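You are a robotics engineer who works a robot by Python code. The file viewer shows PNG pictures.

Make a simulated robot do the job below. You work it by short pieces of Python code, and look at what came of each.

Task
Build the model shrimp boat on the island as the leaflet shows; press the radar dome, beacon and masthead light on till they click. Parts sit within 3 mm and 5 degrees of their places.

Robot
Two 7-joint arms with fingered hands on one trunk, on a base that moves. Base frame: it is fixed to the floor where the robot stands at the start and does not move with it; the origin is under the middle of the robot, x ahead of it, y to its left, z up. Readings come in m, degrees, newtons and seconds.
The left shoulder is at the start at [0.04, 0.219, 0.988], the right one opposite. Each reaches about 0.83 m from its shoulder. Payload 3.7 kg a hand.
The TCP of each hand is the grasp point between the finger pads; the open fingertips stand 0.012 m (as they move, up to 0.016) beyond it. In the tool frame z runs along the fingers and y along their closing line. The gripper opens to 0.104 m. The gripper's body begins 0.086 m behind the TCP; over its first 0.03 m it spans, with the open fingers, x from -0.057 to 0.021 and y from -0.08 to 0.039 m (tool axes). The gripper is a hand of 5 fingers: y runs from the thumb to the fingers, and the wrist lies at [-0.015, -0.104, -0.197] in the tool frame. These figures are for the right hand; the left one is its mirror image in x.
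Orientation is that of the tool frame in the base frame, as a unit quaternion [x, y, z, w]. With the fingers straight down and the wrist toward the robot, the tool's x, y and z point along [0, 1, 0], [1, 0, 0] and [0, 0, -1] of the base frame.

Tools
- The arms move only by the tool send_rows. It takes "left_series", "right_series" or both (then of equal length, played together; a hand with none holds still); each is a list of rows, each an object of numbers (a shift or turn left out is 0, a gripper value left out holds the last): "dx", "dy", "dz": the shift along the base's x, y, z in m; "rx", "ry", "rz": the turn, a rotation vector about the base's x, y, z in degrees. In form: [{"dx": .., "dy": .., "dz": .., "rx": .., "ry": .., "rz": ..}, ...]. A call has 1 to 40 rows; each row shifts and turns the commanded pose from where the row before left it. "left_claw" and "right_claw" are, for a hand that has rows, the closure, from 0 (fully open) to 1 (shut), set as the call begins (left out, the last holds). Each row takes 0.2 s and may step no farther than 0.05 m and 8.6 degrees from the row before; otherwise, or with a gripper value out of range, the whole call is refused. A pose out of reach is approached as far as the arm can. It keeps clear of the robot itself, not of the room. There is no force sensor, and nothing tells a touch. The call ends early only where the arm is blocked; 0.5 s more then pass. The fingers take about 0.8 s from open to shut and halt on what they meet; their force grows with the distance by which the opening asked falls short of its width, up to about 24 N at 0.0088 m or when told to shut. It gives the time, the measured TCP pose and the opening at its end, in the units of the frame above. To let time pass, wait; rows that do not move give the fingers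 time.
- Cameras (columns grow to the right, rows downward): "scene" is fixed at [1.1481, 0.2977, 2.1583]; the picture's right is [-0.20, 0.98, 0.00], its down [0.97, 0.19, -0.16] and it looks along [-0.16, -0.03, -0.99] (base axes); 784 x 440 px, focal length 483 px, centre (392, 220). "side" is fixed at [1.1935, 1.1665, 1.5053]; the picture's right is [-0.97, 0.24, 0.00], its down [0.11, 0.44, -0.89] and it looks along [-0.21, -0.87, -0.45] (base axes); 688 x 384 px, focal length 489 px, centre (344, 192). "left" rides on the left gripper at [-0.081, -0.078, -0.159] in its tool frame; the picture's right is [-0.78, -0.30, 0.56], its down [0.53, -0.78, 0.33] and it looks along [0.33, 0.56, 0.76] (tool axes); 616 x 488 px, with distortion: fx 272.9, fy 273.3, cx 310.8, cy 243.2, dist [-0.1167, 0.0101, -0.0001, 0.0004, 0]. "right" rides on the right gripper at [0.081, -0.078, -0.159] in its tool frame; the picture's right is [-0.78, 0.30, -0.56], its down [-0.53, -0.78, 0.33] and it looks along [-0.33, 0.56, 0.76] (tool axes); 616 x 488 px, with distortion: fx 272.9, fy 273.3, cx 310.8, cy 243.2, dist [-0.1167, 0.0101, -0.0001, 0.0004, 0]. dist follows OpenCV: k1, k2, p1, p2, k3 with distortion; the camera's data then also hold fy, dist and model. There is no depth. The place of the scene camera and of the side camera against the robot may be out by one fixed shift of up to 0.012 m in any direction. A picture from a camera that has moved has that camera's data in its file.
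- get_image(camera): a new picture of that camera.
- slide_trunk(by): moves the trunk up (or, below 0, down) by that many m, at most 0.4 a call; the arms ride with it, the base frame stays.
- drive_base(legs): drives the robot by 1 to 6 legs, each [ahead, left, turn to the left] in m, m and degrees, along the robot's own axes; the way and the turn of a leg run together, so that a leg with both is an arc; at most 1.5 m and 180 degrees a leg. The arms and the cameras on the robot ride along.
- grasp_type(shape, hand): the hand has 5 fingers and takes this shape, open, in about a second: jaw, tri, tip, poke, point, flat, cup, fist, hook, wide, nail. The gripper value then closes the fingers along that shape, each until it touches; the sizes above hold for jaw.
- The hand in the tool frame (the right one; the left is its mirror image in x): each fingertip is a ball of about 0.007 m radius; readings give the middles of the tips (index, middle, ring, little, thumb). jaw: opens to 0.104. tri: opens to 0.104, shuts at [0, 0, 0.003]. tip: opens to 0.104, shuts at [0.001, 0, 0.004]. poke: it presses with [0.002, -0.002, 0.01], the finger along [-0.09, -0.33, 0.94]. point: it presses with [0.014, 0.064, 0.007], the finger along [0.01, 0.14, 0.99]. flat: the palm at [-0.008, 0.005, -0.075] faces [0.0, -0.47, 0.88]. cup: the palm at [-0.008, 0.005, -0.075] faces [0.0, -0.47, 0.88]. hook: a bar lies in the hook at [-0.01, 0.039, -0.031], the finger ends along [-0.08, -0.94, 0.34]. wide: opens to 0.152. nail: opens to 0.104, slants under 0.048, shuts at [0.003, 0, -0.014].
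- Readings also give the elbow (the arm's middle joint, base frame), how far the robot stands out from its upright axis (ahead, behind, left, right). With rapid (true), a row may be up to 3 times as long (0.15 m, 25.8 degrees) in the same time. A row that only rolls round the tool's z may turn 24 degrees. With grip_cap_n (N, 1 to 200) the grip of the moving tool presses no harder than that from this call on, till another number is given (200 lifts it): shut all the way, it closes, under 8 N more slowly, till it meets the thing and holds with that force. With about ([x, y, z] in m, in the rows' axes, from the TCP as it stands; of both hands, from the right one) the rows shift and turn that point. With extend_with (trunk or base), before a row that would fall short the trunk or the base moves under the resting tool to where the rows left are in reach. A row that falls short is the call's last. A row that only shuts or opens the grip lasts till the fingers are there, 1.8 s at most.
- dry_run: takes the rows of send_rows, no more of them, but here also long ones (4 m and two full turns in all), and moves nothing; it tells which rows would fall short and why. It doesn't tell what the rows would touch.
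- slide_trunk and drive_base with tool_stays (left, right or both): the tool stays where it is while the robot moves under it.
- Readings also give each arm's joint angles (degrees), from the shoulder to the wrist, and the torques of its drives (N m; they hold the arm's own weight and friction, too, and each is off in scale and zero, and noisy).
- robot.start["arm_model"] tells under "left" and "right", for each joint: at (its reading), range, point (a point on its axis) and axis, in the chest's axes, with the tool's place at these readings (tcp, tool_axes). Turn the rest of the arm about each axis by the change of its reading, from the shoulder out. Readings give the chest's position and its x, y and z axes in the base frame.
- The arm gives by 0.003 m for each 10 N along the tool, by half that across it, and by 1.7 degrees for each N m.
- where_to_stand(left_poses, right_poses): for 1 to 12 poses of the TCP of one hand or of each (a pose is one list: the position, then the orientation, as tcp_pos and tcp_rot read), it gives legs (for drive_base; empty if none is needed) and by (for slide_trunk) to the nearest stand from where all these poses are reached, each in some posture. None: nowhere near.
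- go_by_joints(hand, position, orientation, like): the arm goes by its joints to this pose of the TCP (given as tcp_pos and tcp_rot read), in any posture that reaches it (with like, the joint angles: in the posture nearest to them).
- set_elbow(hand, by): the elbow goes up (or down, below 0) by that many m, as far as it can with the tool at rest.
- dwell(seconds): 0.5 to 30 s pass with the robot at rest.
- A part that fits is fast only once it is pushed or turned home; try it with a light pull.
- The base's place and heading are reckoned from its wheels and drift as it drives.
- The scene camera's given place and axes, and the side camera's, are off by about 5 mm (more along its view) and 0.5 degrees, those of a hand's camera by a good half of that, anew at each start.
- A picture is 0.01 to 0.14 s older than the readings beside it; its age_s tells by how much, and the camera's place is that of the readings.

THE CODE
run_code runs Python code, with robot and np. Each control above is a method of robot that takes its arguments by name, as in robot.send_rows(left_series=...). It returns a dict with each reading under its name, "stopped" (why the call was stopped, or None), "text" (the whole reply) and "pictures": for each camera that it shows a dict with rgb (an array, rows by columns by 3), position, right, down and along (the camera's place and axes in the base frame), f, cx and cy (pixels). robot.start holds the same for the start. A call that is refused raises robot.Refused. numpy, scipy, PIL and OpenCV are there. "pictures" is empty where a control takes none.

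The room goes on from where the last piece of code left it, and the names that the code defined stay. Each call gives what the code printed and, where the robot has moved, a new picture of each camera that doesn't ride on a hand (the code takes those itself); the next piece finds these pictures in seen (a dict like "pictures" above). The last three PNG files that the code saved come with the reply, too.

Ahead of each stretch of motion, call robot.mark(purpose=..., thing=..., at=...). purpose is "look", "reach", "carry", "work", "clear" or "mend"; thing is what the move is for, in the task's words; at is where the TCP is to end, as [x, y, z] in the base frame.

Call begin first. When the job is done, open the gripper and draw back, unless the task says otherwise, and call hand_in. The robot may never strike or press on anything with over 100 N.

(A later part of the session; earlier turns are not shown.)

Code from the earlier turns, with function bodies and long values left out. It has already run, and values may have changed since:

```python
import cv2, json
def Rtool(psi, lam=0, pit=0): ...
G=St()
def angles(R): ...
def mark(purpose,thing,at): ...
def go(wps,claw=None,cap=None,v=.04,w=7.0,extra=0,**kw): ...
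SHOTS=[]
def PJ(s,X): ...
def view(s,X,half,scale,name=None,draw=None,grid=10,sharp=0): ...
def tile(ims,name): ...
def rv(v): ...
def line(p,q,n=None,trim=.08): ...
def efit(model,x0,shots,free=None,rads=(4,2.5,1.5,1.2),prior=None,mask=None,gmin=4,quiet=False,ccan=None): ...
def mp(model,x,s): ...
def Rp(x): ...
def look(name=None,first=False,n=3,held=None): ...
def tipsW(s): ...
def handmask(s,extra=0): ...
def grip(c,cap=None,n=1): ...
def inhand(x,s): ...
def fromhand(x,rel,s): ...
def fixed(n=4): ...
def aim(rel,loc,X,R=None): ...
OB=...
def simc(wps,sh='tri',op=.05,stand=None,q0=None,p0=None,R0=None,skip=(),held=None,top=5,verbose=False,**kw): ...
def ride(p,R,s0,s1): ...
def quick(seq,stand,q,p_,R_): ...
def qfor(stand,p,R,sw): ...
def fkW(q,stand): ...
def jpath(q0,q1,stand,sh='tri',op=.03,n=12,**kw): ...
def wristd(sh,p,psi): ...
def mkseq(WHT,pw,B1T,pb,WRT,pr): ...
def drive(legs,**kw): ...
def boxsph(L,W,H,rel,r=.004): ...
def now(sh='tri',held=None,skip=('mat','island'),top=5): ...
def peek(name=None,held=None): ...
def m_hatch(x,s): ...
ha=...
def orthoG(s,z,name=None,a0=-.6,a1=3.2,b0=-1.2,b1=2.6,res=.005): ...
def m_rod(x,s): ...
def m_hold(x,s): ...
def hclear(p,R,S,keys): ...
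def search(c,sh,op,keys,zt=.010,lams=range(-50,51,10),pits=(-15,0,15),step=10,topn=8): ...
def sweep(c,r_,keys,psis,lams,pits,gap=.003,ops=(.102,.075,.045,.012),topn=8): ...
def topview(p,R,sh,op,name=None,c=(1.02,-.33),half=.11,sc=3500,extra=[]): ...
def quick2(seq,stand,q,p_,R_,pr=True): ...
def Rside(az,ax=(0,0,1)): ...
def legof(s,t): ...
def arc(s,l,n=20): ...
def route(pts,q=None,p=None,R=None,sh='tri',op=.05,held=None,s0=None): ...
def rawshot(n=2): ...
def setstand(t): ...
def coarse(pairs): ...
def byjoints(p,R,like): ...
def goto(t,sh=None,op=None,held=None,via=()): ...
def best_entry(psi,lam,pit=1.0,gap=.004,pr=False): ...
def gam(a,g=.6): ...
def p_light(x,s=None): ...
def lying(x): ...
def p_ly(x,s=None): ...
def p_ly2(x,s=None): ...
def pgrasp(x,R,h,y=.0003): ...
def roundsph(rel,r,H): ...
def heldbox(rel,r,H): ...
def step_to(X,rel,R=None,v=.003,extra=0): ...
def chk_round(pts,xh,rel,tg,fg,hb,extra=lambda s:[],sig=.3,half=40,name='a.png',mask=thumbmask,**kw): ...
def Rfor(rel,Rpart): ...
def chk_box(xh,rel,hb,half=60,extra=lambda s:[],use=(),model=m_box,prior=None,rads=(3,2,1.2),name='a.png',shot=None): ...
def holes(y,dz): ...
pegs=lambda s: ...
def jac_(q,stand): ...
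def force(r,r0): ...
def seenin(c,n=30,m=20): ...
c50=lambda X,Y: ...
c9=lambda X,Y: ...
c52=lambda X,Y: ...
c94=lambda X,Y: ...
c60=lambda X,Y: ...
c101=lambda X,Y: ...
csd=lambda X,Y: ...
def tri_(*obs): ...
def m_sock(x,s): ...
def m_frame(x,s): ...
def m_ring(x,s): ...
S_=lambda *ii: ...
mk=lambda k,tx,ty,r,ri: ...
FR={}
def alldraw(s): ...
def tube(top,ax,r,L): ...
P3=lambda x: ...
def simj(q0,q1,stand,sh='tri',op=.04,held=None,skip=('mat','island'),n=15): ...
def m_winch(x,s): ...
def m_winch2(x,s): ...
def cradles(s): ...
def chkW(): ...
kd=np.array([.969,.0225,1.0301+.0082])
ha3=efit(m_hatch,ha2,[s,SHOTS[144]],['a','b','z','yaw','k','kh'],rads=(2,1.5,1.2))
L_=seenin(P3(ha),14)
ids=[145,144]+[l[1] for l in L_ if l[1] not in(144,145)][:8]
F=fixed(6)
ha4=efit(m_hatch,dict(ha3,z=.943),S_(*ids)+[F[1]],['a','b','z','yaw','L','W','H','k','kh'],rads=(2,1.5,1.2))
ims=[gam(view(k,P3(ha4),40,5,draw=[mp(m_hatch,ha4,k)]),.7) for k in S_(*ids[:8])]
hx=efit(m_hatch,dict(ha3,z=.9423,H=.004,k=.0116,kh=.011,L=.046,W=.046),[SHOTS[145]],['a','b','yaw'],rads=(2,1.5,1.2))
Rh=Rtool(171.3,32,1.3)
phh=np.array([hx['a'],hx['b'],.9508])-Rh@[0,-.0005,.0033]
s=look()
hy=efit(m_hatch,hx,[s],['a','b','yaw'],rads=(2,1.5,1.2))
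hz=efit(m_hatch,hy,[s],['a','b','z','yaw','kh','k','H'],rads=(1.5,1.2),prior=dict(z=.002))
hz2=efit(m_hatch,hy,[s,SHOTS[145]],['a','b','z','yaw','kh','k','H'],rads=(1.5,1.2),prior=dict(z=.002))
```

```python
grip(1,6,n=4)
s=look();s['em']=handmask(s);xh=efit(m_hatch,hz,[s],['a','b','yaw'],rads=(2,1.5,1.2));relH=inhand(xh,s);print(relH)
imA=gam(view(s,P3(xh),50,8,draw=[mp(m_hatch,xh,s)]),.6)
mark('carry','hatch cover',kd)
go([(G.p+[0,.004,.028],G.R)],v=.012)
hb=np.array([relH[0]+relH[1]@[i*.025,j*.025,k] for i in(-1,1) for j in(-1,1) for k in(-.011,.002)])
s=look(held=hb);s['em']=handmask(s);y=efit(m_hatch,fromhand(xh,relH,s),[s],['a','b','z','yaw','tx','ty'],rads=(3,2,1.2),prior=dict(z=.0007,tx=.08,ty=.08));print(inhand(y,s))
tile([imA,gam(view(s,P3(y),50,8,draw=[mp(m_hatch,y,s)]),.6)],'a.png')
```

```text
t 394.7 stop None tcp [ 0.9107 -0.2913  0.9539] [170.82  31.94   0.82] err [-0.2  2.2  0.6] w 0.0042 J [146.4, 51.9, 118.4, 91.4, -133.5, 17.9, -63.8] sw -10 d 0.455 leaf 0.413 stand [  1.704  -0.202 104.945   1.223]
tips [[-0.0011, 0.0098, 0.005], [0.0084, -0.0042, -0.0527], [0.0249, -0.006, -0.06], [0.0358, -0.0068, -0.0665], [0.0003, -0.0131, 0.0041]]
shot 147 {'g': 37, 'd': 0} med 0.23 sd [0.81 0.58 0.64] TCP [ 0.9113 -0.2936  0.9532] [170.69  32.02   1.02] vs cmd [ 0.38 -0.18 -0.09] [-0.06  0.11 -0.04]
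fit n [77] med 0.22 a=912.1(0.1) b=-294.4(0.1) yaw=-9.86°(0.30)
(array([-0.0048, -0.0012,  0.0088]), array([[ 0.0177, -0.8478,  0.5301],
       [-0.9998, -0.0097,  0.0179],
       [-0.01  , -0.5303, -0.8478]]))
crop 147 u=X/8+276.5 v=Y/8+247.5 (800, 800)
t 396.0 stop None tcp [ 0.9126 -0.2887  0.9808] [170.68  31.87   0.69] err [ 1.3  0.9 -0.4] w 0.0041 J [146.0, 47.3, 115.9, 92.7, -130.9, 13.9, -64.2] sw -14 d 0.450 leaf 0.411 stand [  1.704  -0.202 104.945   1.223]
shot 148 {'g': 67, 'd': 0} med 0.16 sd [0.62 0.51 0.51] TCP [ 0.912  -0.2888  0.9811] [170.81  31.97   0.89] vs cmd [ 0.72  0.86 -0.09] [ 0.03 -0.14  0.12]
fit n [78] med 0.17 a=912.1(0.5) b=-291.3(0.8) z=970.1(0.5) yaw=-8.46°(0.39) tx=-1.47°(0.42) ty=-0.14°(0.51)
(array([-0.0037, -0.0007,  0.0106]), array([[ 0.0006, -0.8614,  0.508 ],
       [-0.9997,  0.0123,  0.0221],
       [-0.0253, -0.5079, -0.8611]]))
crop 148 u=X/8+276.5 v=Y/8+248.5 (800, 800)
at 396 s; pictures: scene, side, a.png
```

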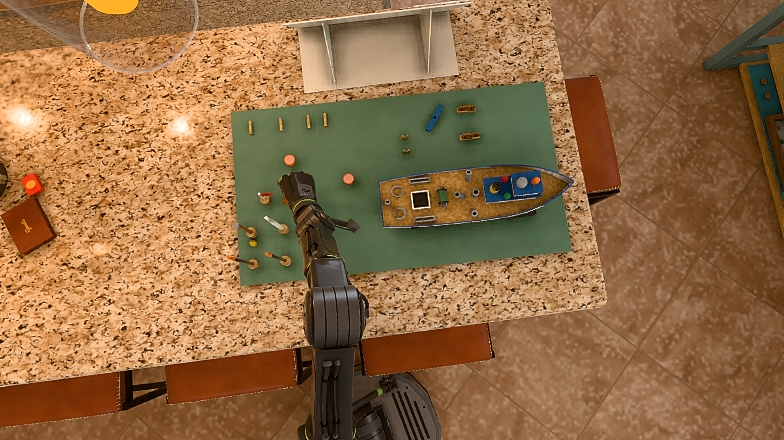

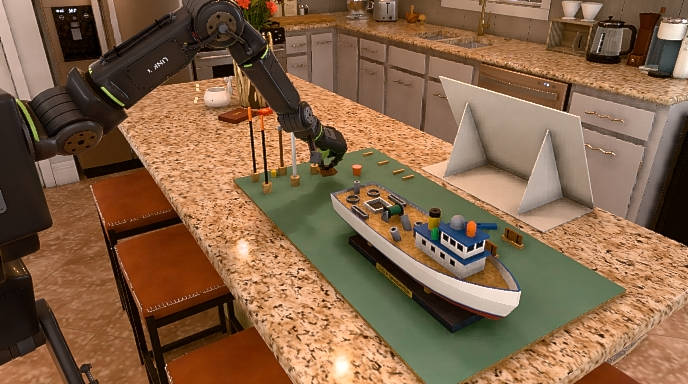

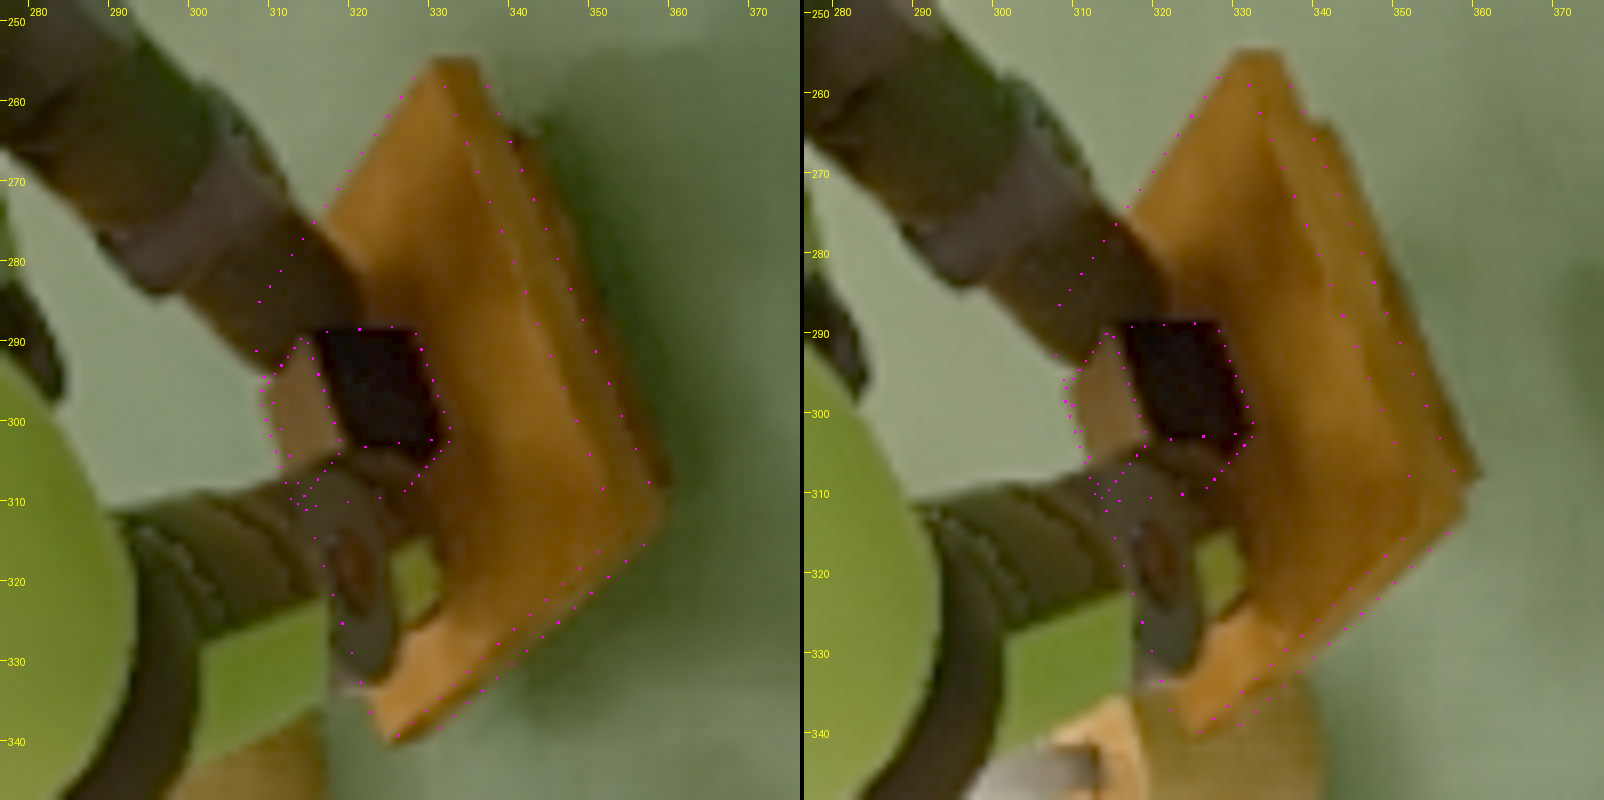

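```python
def m_hatch2(x,s):
    R=Rp(x);top=P3(x);o=m_hatch(x,s);c=top-R[:,2]*(x['H']+x['Hp']);d=R.T@(s['C']-c)
    k=0 if abs(d[0])>abs(d[1]) else 1;sg=np.sign(d[k]);e=R[:,1-k]*x['P']/2;m=c+R[:,k]*sg*x['P']/2
    P,T=line(m-e,m+e,12);vis=abs(d[k])/max(d[2],1e-6)*x['Hp']>(x['L']-x['P'])/2+.0008
    return o+[(P if vis and 'dist' in s else P*np.nan,T)]
s=SHOTS[-1]
y=efit(m_hatch2,dict(y,P=.036,Hp=.0062),[s],['a','b','z','yaw','tx','ty','Hp','H'],rads=(2,1.2),prior=dict(z=.0007,tx=.08,ty=.08));xh=y;relH=inhand(y,s);print(relH)
print(np.round((tipsW(s)-P3(y))@Rp(y)*1e3,1)[[0,4]])
OB.pop('hatch');OB.pop('knob')
heldH=np.array([np.r_[relH[0]+relH[1]@[i*.0175,j*.0175,-.005],.006] for i in(-1,0,1) for j in(-1,0,1)])
Rhp=Rfor(relH,rv([0,0,np.radians(-.1)]));print(angles(Rhp));tgH=np.array([.9690,.0225,1.0261+.004])
php=aim(relH,[0,0,0],tgH+[0,0,.015],Rhp)
wp=[(np.array([.915,-.24,1.03]),G.R),(np.array([.93,-.13,1.08]),Rtool(176,32,1)),(php+[-.005,-.04,.02],Rhp),(php,Rhp)]
_=simc(wp,'tip',.01,skip=('mat','island'),held=heldH,verbose=True)
```

```text
fit n [91] med 0.14 a=911.7(0.5) b=-291.8(0.7) z=969.6(0.5) yaw=-8.64°(0.40) tx=-0.77°(0.58) ty=-0.26°(0.38) Hp=6.8(0.2) H=4.9(0.2)
(array([-0.0035, -0.0004,  0.0113]), array([[ 0.0035, -0.855 ,  0.5187],
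       [-0.9997,  0.0093,  0.0222],
       [-0.0238, -0.5186, -0.8547]]))
[[-10.    1.3   6.9]
 [ 12.9   0.4   7.9]]
[179.37  31.25   1.27]
0 [ 0.912 -0.276  0.997] [ 141.   44.  116.   92. -126.   10.  -65.] -19
1 [ 0.914 -0.248  1.024] [ 134.   36.  114.   92. -119.    2.  -63.] -30
2 [ 0.917 -0.215  1.047] [ 122.   27.  110.   92. -114.  -11.  -55.] -46
3 [ 0.922 -0.179  1.067] [ 113.   19.  104.   90. -116.  -21.  -43.] -59
4 [ 0.928 -0.142  1.079] [ 107.   14.  100.   87. -118.  -30.  -32.] -68
5 [ 0.936 -0.105  1.08 ] [ 103.   10.   98.   85. -120.  -35.  -23.] -74
6 [ 0.949 -0.066  1.079] [  99.    6.   95.   82. -122.  -41.  -14.] -79
7 [ 0.961 -0.028  1.077] [  97.    4.   93.   78. -124.  -47.   -6.] -83
8 [0.967 0.008 1.068] [  94.    2.   92.   73. -126.  -51.    1.] -86
9 [0.969 0.025 1.057] [  92.    2.   92.   69. -126.  -53.    4.] -88
rows 10 margin [ 29.  25.  31.  52.  38.  62. 107.] dmax 0.525 end q [  92.    2.   92.   69. -126.  -53.    4.] sw -88 | co/held@9 8.0 fs/held@7 11.6 hull/held@9 16.6 winch/held@9 17.0 rP/held@9 19.8
at 396 s; pictures: none, as the robot has not moved
```

```python
wp=[(np.array([.915,-.24,1.03]),G.R),(np.array([.93,-.13,1.088]),Rtool(176,32,1)),(php+[-.005,-.035,.028],Rhp),(php,Rhp)]
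go(wp,v=.035)
def coam(s): return [mp(m_frame,FR['co'],s)]
def chkH(use=(0,1),pz=.0007):
    s=look(held=hb);s['em']=handmask(s);F=fixed(6)
    y=efit(m_hatch2,fromhand(xh,relH,s),[s],['a','b','z','yaw','tx','ty'],rads=(3,2,1.2),prior=dict(z=pz,tx=.08,ty=.08))
    pl=P3(y)-Rp(y)[:,2]*(y['H']+y['Hp']);print('plug off',np.round((pl-[.969,.0225,1.0261])*1e3,2))
    tile([gam(view(s,P3(y),60,6.5,draw=[mp(m_hatch2,y,s)]+coam(s)),.7)]+[gam(view(F[i],P3(y),24,12,draw=[mp(m_hatch,y,F[i])]+coam(F[i])),.7) for i in use],'a.png');return y,s,F
y,s,F=chkH()
```

```text
t 398.9 stop None tcp [0.9673 0.0271 1.0564] [178.86  31.32   1.09] err [-1.6  1.8 -0.2] w 0.0041 J [91.4, 1.3, 90.7, 70.9, -124.5, -52.7, 2.7] sw -89 d 0.520 leaf 0.463 stand [  1.704  -0.202 104.945   1.225]
shot 149 {'g': 12, 'd': 64} med 0.45 sd [0.15 0.17 0.16] TCP [0.9675 0.0261 1.0575] [178.93  31.4    1.04] vs cmd [-1.45  0.79  0.87] [-0.15 -0.23 -0.43]
fit n [87] med 0.15 a=967.4(0.3) b=23.1(0.6) z=1046.4(0.4) yaw=-0.85°(0.41) tx=-0.14°(0.46) ty=-0.51°(0.40)
plug off [-1.46  0.58  8.57]
crop 149 u=X/6.5+265.5 v=Y/6.5+238.5 (780, 780)
crop scene* u=X/12+395.5 v=Y/12+171.5 (576, 576)
crop side* u=X/12+353.5 v=Y/12+169.5 (576, 576)
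at 399 s; pictures: scene, side, a.png
```

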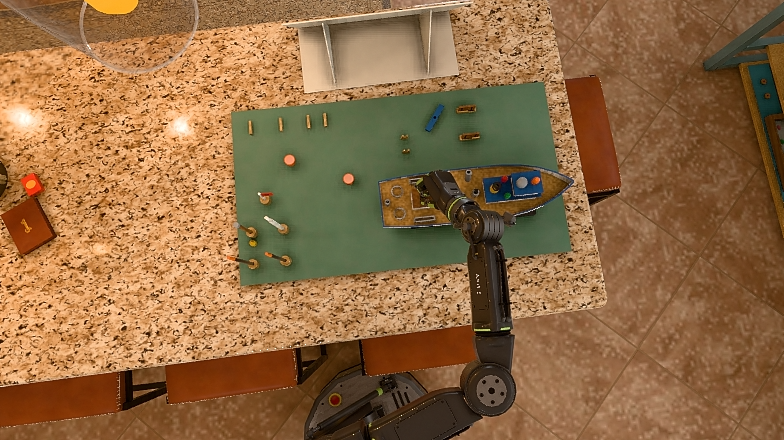

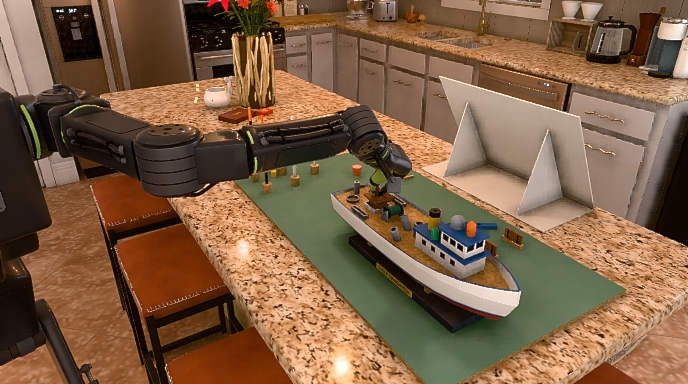

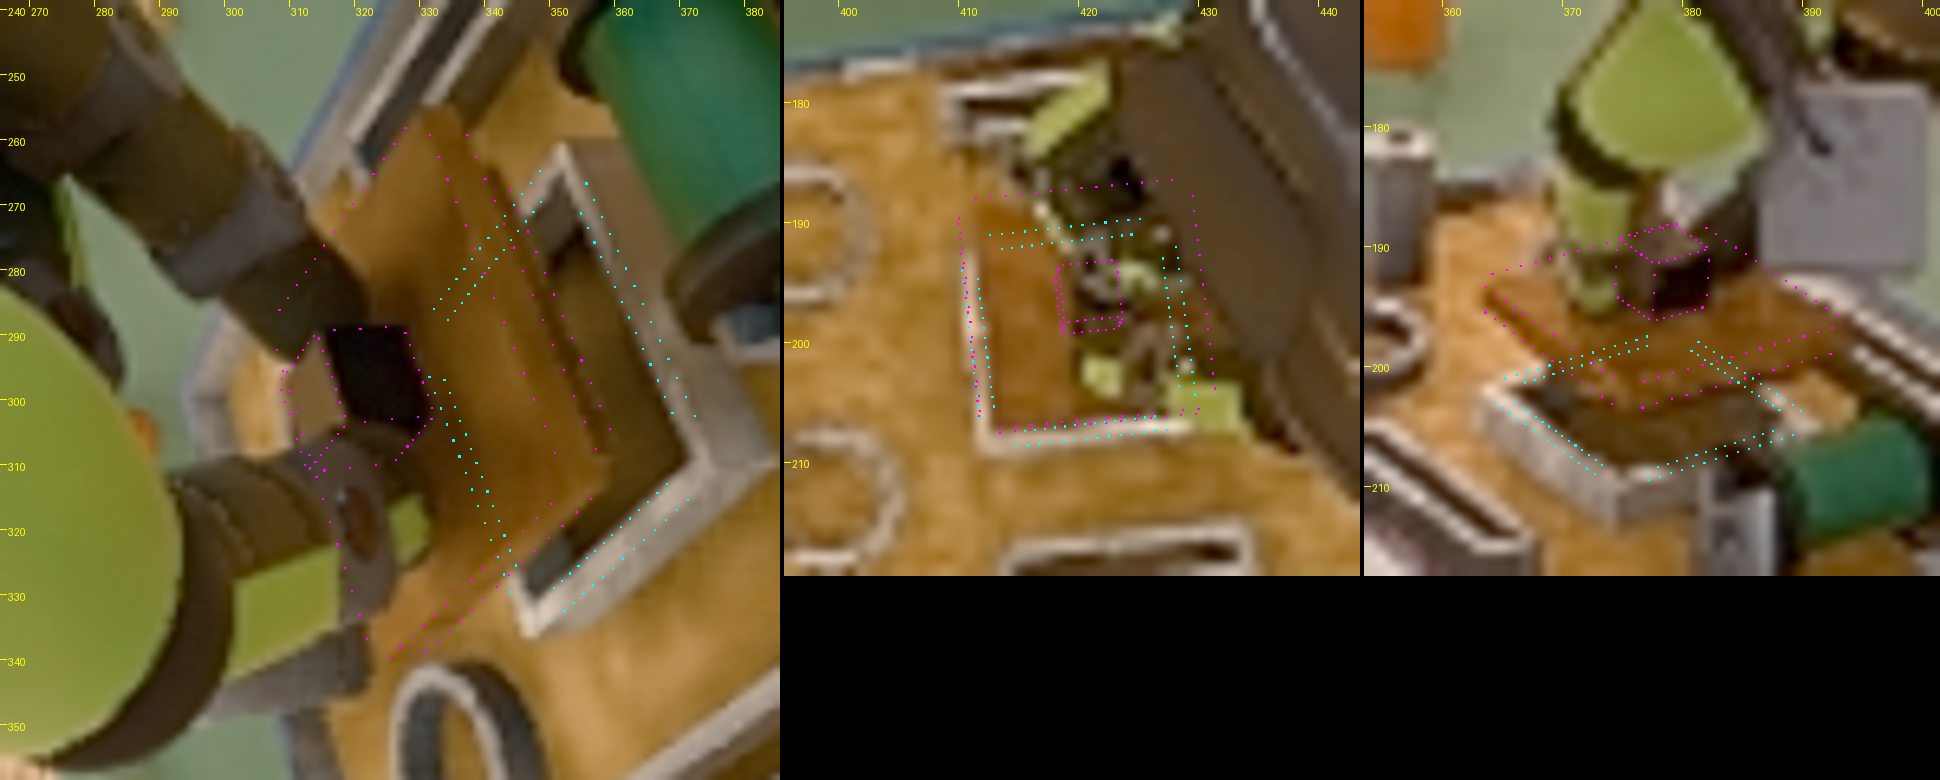

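```python
def polymask(s,pts,base=None,val=1):
    m=np.zeros(s['rgb'].shape[:2],np.uint8) if base is None else base.copy();cv2.fillPoly(m,[np.array(pts,np.int32)],val);return m
def hide(s,P,m,grow=1):
    h=cv2.convexHull(np.round(PJ(s,P)).astype(np.int32));k=np.zeros_like(m);cv2.fillPoly(k,[h],1);k=cv2.dilate(k,np.ones((2*grow+1,2*grow+1),np.uint8));return m*(1-k)
def hatchpts(y): return np.array([P3(y)+Rp(y)@[i*w,j*w,k] for i in(-1,1) for j in(-1,1) for w,k in((.023,0),(.023,-.005),(.018,-.0117))])
mk_={s['id']:hide(s,hatchpts(y),handmask(s))}
c2=efit(m_frame,FR['co'],[s],['a','b','yaw'],rads=(1.5,1.2),mask=mk_)
c3=efit(m_frame,FR['co'],[F[1]],['a','z'],rads=(1.5,1.2),mask={F[1]['id']:hide(F[1],hatchpts(y),polymask(F[1],[(360,198),(380,198),(380,215),(360,215)]),0)})
mk_={F[0]['id']:polymask(F[0],[(405,184),(415,184),(418,203),(426,204),(426,212),(405,212)]),F[1]['id']:polymask(F[1],[(360,190),(369,190),(370,198),(384,198),(386,194),(396,194),(396,206),(360,206)])}
y2=efit(m_hatch2,y,[s,F[0],F[1]],['a','b','z','yaw','tx','ty'],rads=(1.5,1.2),mask=mk_,prior=dict(tx=.08,ty=.08))
y3=efit(m_hatch2,y,[F[0],F[1]],['a','b','z'],rads=(1.5,1.2),mask=mk_)
tile([gam(view(F[i],P3(y),18,20,draw=[mp(m_hatch,y2,F[i])]+coam(F[i])),.7) for i in (0,1)],'a.png')
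```

```text
fit n [59] med 0.14 a=968.9(0.1) b=22.3(0.1) yaw=-0.02°(0.34)
fit n [44] med 0.18 a=968.4(0.7) z=1025.6(0.5)
fit n [86, 54, 61] med 0.17 a=967.1(0.1) b=22.4(0.2) z=1045.9(0.2) yaw=-0.82°(0.37) tx=-0.16°(0.38) ty=-0.27°(0.40)
fit n [55, 61] med 0.16 a=967.9(0.3) b=22.1(0.3) z=1046.2(0.3)
crop scene* u=X/20+401.5 v=Y/20+177.5 (720, 720)
crop side* u=X/20+359.5 v=Y/20+175.5 (720, 720)
at 399 s; pictures: a.png
```

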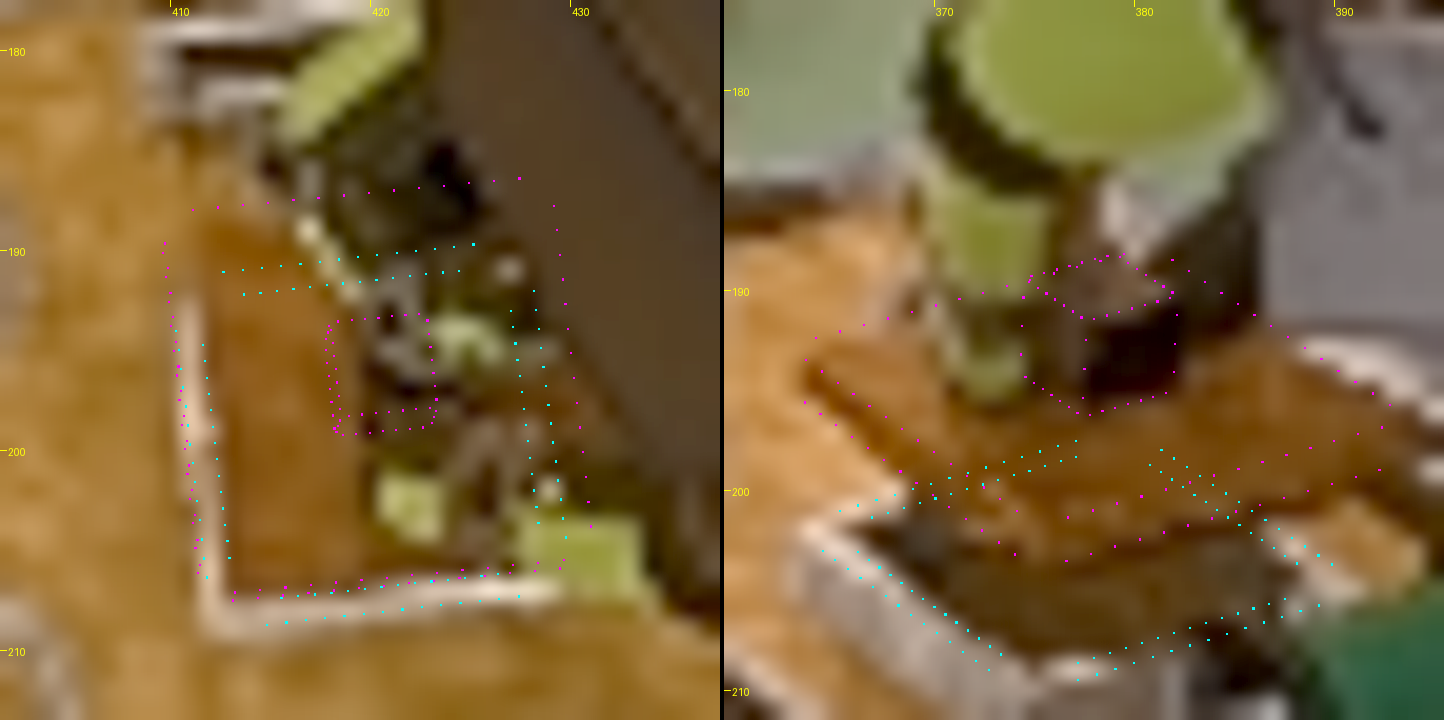

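```python
d_=s['C']-P3(y);d_/=np.linalg.norm(d_);print(d_)
for t in (.003,.005):
    k=1-t/np.linalg.norm(s['C']-P3(y));ys=dict(y);ys.update(zip('abz',P3(y)+d_*t));ys.update({n:y[n]*k for n in('L','W','H','k','kh','P','Hp')})
    y2=efit(m_hatch2,ys,[s,F[0],F[1]],['a','b','z','yaw','tx','ty','L','W','k','kh','H'],rads=(1.,.8),mask=mk_,prior=dict(tx=.08,ty=.08))
    y3=efit(m_hatch2,ys,[F[0],F[1]],['a','b','z'],rads=(1.,.8),mask=mk_)
print(np.round((tipsW(s)-P3(y2))@Rp(y2)*1e3,1)[[0,4]])
tile([gam(view(F[i],P3(y),16,18,draw=[mp(m_hatch,y2,F[i])]+coam(F[i])),.7) for i in (0,1)]+[gam(view(s,P3(y),50,7,draw=[mp(m_hatch2,y2,s)]),.7)],'a.png')
```

```text
[0.3954 0.7646 0.509 ]
fit n [83, 52, 58] med 0.13 a=968.8(0.3) b=25.5(0.4) z=1047.8(0.3) yaw=-1.33°(0.53) tx=1.10°(0.81) ty=-0.18°(0.44) L=45.0(0.4) W=46.2(0.8) k=11.2(0.7) kh=10.8(0.4) H=4.8(0.1)
fit n [53, 58] med 0.14 a=968.7(0.3) b=25.1(0.2) z=1047.4(0.3)
fit n [84, 52, 57] med 0.11 a=968.7(0.3) b=25.4(0.4) z=1047.8(0.3) yaw=-1.27°(0.50) tx=0.98°(0.76) ty=-0.18°(0.45) L=45.0(0.4) W=46.1(0.7) k=11.2(0.4) kh=10.7(0.2) H=4.8(0.1)
fit n [53, 58] med 0.12 a=968.8(0.3) b=24.9(0.2) z=1047.2(0.3)
[[-11.1  -0.9   5.1]
 [ 11.8  -1.5   6.1]]
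crop scene* u=X/18+403.5 v=Y/18+179.5 (576, 576)
crop side* u=X/18+361.5 v=Y/18+177.5 (576, 576)
crop 149 u=X/7+275.5 v=Y/7+248.5 (700, 700)
at 399 s; pictures: a.png
```

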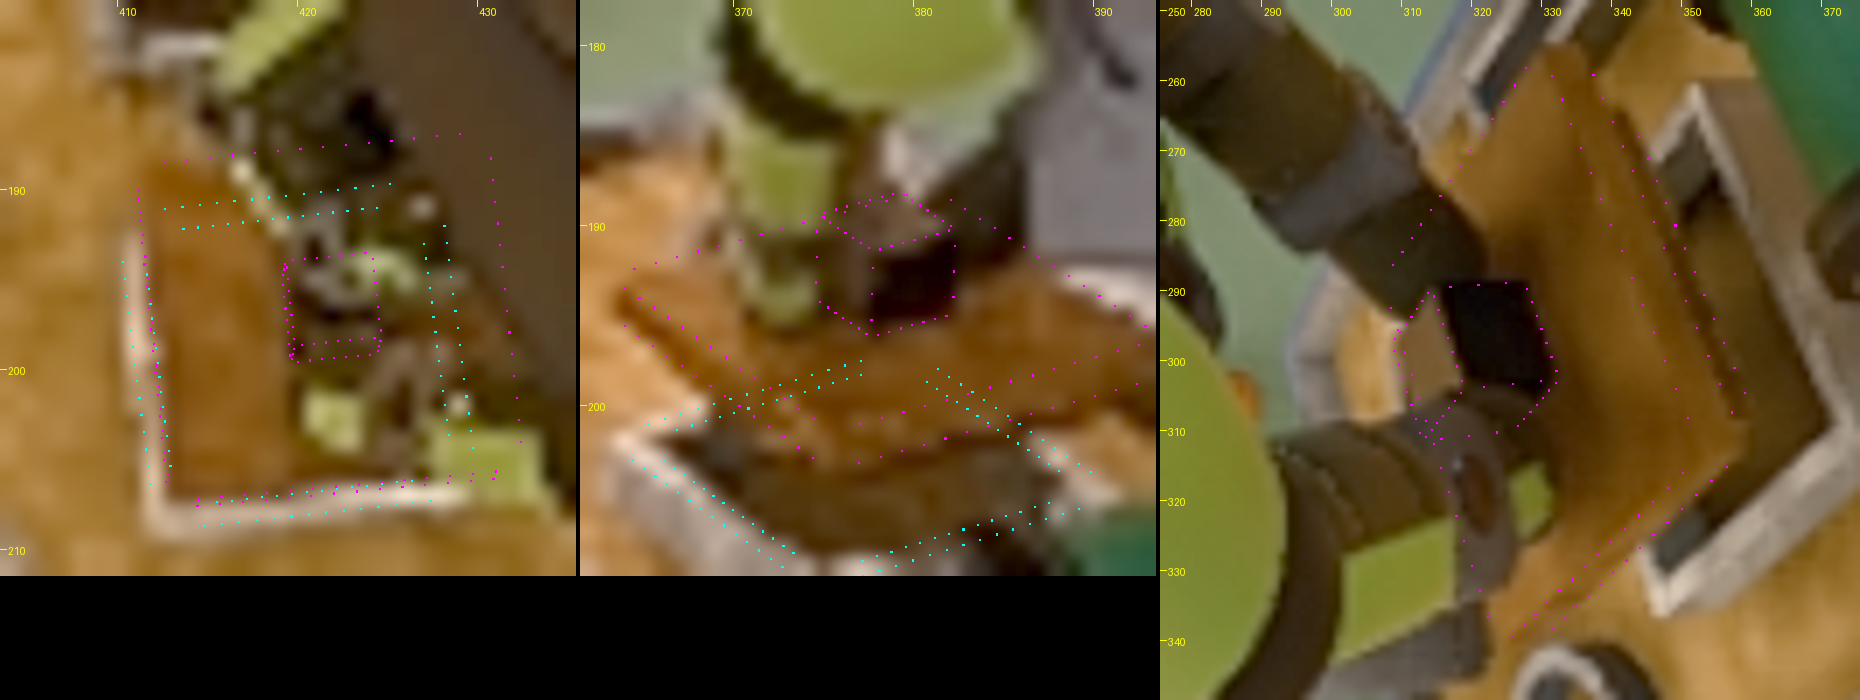

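```python
xh=dict(y2,a=.9687,b=.0252,z=1.0476,tx=np.radians(.5),yaw=np.radians(-1.0),L=.0452,W=.0452);relH=inhand(xh,s)
Rhp=Rfor(relH,rv([0,0,np.radians(-.05)]));tgH=np.array([.9690,.0224,1.0261+.0048])
step_to(tgH+[0,0,.0088],relH,Rhp,v=.004)
y,s,F=chkH(pz=.0003);r00=G.last;print(P3(fromhand(xh,relH,s)))
```

```text
t 400.0 stop None tcp [0.9695 0.0237 1.0482] [179.77  31.83   1.25] err [ 1.8  0.3 -1.4] w 0.0041 J [90.1, 1.1, 90.5, 71.3, -124.3, -52.7, 3.7] sw -90 d 0.519 leaf 0.464 stand [  1.704  -0.202 104.961   1.224]
shot 150 {'g': 16, 'd': 97} med 0.43 sd [0.06 0.08 0.08] TCP [0.9689 0.0227 1.0498] [179.74  31.91   1.34] vs cmd [ 1.15 -0.71  0.2 ] [-0.    0.13 -0.13]
fit n [88] med 0.15 a=970.4(0.3) b=22.5(0.6) z=1040.5(0.4) yaw=0.39°(0.39) tx=-0.33°(0.43) ty=-0.40°(0.39)
plug off [ 1.46 -0.03  2.9 ]
crop 150 u=X/6.5+265.5 v=Y/6.5+238.5 (780, 780)
crop scene* u=X/12+395.5 v=Y/12+173.5 (576, 576)
crop side* u=X/12+351.5 v=Y/12+172.5 (576, 576)
[0.9701 0.0217 1.0399]
at 400 s; pictures: scene, side, a.png
```

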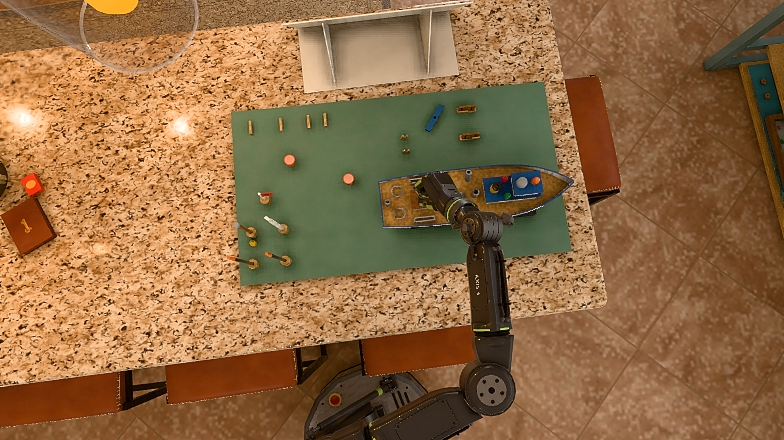

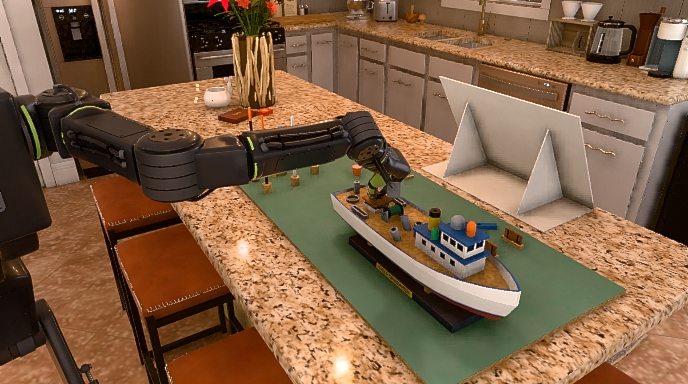

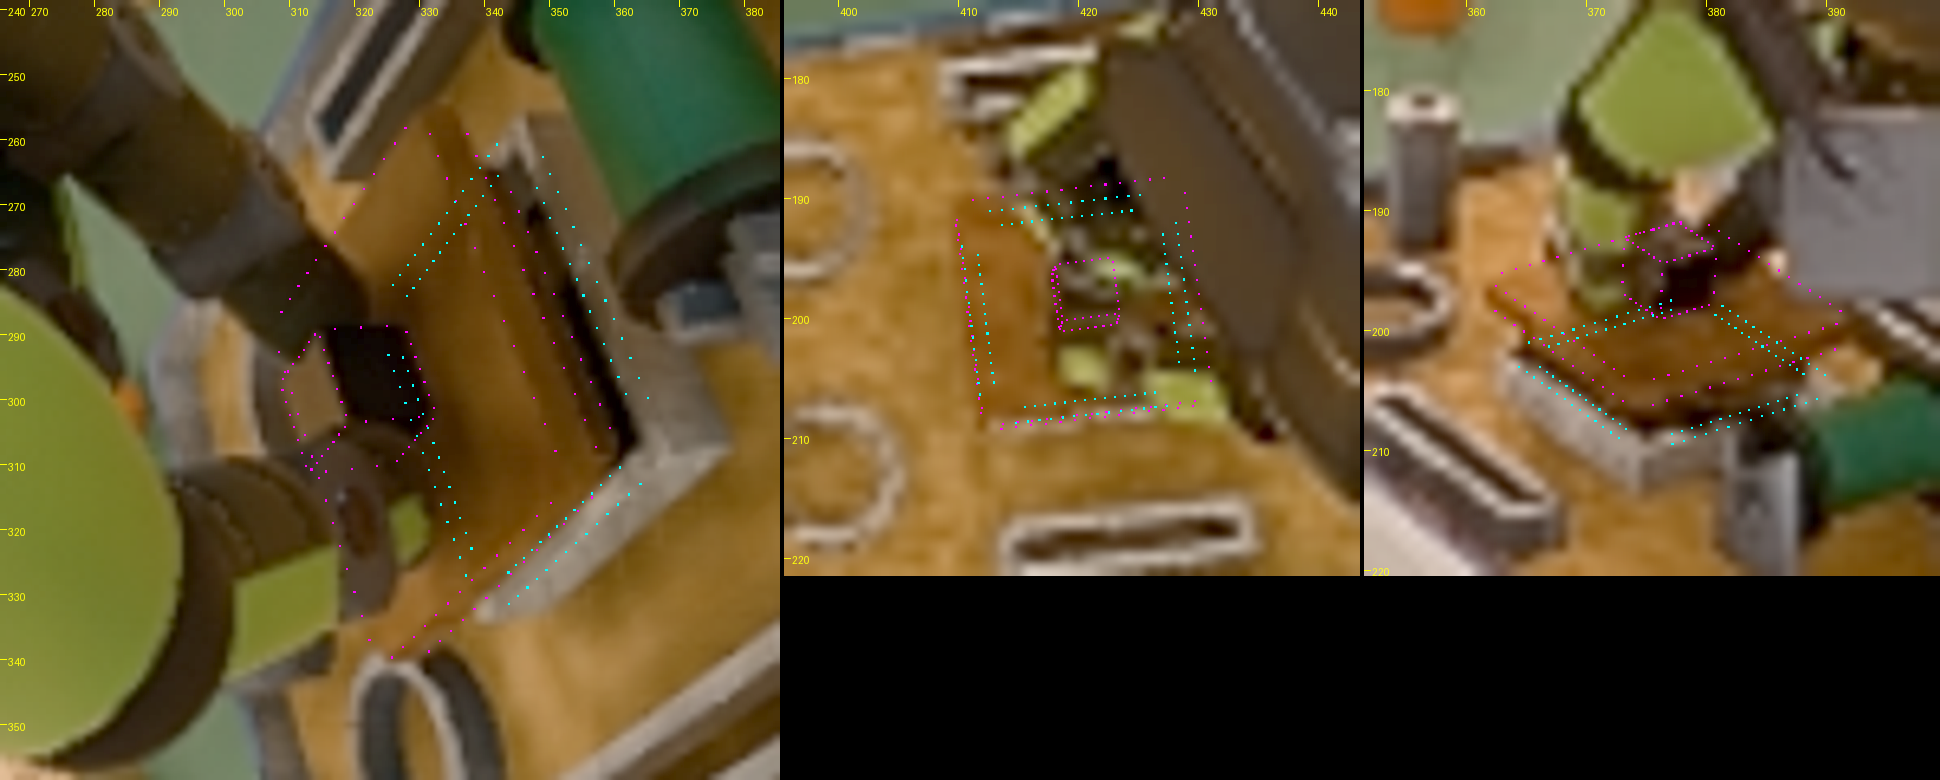

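```python
y0=fromhand(xh,relH,s)
c2=efit(m_frame,FR['co'],[s],['a','b'],rads=(1.5,1.2),mask={s['id']:hide(s,hatchpts(y0),handmask(s))})
c4=efit(m_frame,FR['slS'],[s],['a','b'],rads=(1.5,1.2),mask={s['id']:handmask(s)})
mk_={F[0]['id']:polymask(F[0],[(405,184),(413,184),(417,205),(424,205),(424,212),(405,212)]),F[1]['id']:polymask(F[1],[(358,193),(367,193),(369,200),(384,200),(386,198),(394,198),(394,208),(358,208)])}
y3=efit(m_hatch2,y0,[F[0],F[1]],['a','b','z'],rads=(1.,.8),mask=mk_)
y2=efit(m_hatch2,y0,[s,F[0],F[1]],['a','b','z','yaw'],rads=(1.,.8),mask=mk_)
tile([gam(view(F[i],P3(y),16,22),.7) for i in (0,1)],'a.png')
```

```text
fit n [25] med 0.13 a=969.0(50.0) b=22.3(0.1)
fit n [68] med 0.13 a=1016.1(0.0) b=26.5(0.2)
fit n [50, 57] med 0.10 a=969.3(0.3) b=21.1(0.2) z=1039.1(0.3)
fit n [86, 52, 57] med 0.14 a=969.7(0.1) b=21.3(0.2) z=1039.5(0.2) yaw=-0.06°(0.27)
crop scene* u=X/22+403.5 v=Y/22+181.5 (704, 704)
crop side* u=X/22+359.5 v=Y/22+180.5 (704, 704)
at 400 s; pictures: a.png
```

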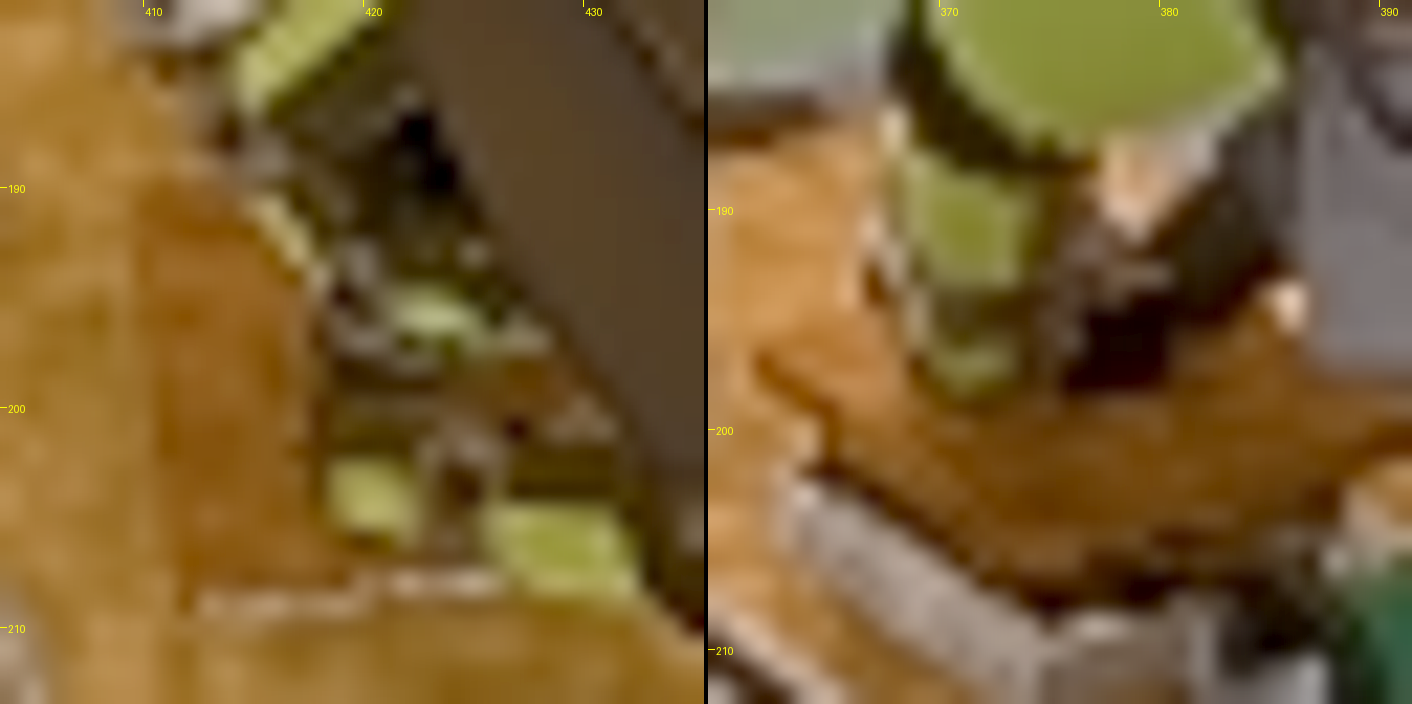

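```python
p0=G.p.copy()
go([(p0+[-.0005,.0006,-.0008],G.R),(p0+[-.0005,.0006,-.0052],G.R)],v=.0025)
y,s,F=chkH(pz=.0003);print(P3(fromhand(xh,relH,s)),force(G.last,r00))
```

```text
t 401.1 stop None tcp [0.9678 0.025  1.0443] [179.77  31.98   1.27] err [-0.7  1.7 -0.3] w 0.0041 J [89.5, 1.4, 90.6, 70.7, -124.1, -52.7, 4.2] sw -90 d 0.521 leaf 0.462 stand [  1.704  -0.203 104.96    1.225]
shot 151 {'g': 16, 'd': 108} med 0.53 sd [0.06 0.08 0.08] TCP [0.968  0.0237 1.045 ] [179.64  31.87   1.35] vs cmd [-0.47  0.43  0.38] [ 0.04  0.01 -0.11]
fit n [86] med 0.18 a=969.6(0.3) b=23.9(0.7) z=1036.0(0.5) yaw=0.69°(0.45) tx=-0.75°(0.53) ty=-0.66°(0.46)
plug off [ 0.69  1.26 -1.58]
crop 151 u=X/6.5+265.5 v=Y/6.5+238.5 (780, 780)
crop scene* u=X/12+395.5 v=Y/12+173.5 (576, 576)
crop side* u=X/12+352.5 v=Y/12+174.5 (576, 576)
[0.9692 0.0227 1.0351] (array([-2.5, -0.5, -0.8]), np.float64(-0.0))
at 401 s; pictures: scene, side, a.png
```

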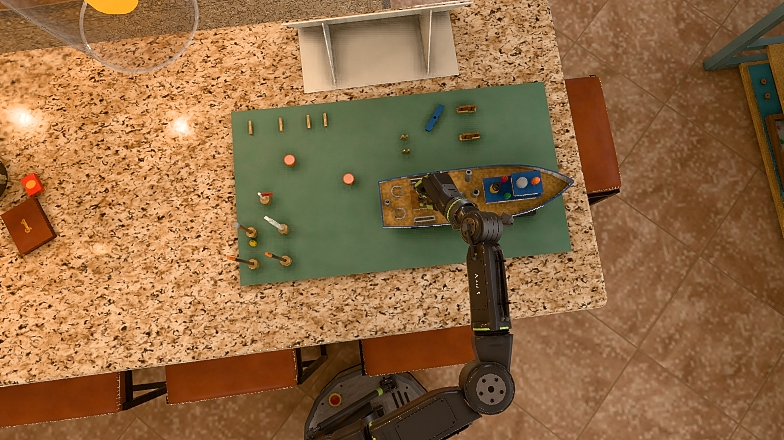

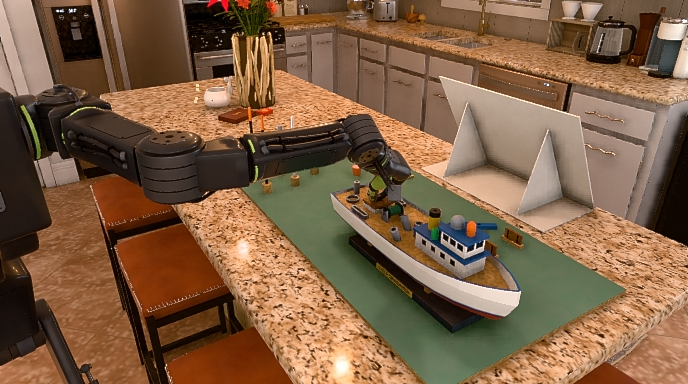

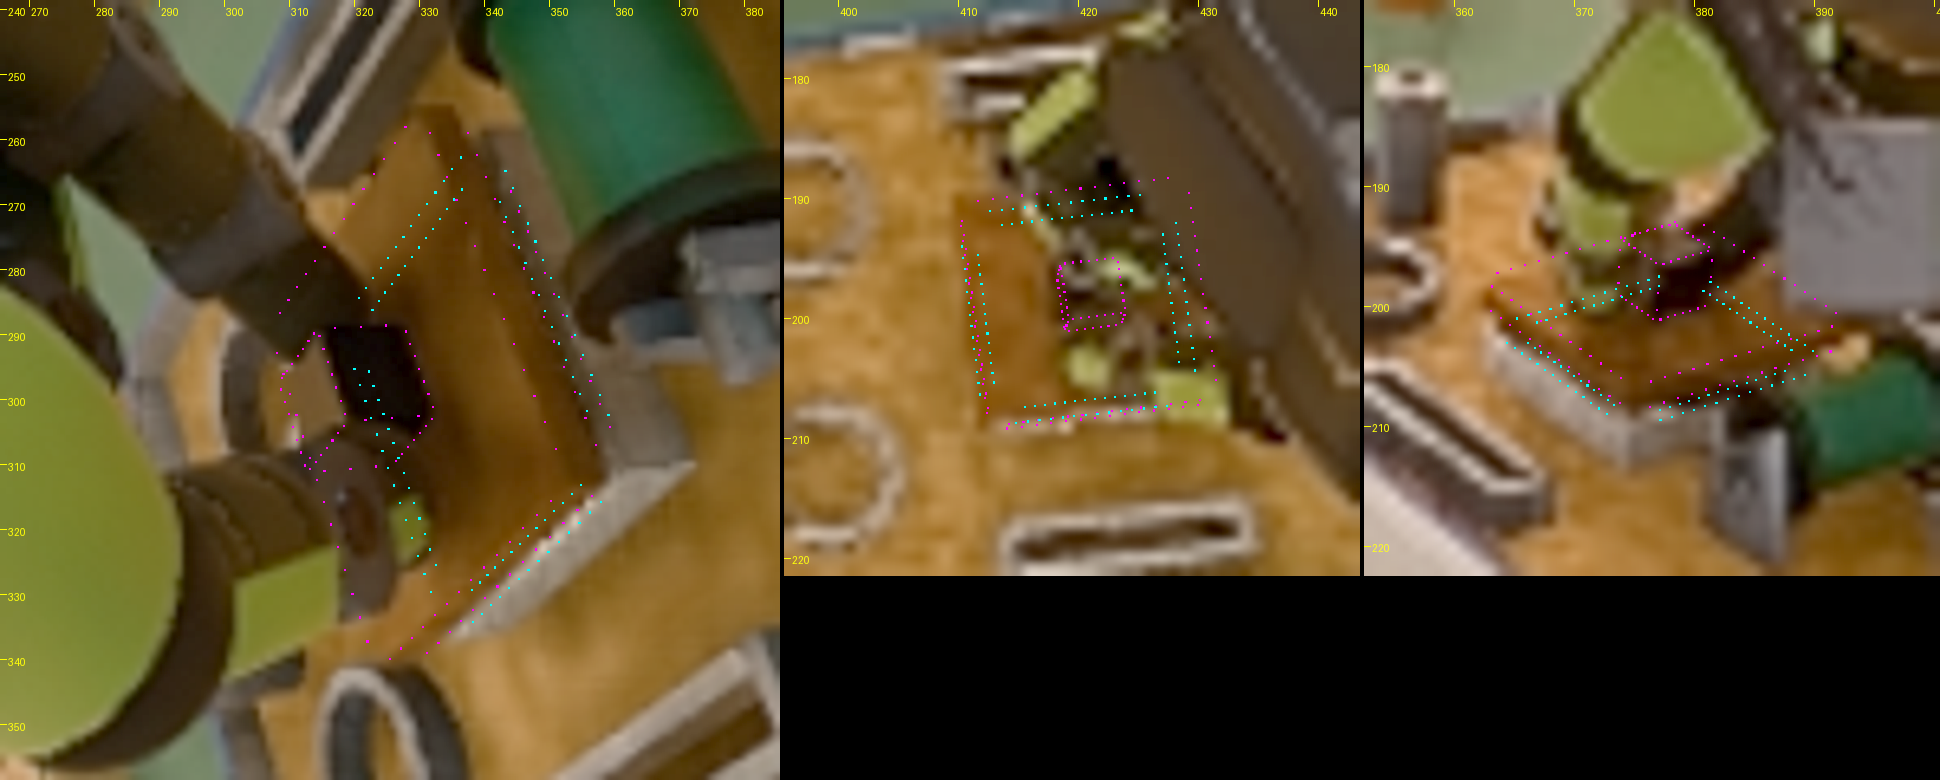

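```python
go([(G.p+[0,-.0001,-.0042],G.R)],v=.0025)
y,s,F=chkH(pz=.0003);print(P3(fromhand(xh,relH,s)),force(G.last,r00))
```

```text
t 401.9 stop None tcp [0.9672 0.0238 1.04  ] [179.7   31.96   1.43] err [-0.8  0.2 -0.8] w 0.0041 J [89.1, 1.4, 90.7, 70.7, -123.8, -52.4, 4.4] sw -90 d 0.521 leaf 0.462 stand [  1.704  -0.203 104.937   1.225]
shot 152 {'g': 15, 'd': 127} med 0.43 sd [0.05 0.07 0.07] TCP [0.968  0.0235 1.0417] [179.81  31.98   1.39] vs cmd [ 0.05 -0.17  0.91] [-0.11  0.04  0.18]
fit n [81] med 0.13 a=969.2(0.3) b=22.3(0.8) z=1032.1(0.5) yaw=0.63°(0.40) tx=-1.86°(0.51) ty=-0.26°(0.43)
plug off [ 0.24 -0.6  -5.45]
crop 152 u=X/6.5+265.5 v=Y/6.5+238.5 (780, 780)
crop scene* u=X/12+395.5 v=Y/12+173.5 (576, 576)
crop side* u=X/12+352.5 v=Y/12+175.5 (576, 576)
[0.9692 0.0224 1.0318] (array([-3.9, -0.8, -3.5]), np.float64(-2.3))
at 402 s; pictures: scene, side, a.png
```

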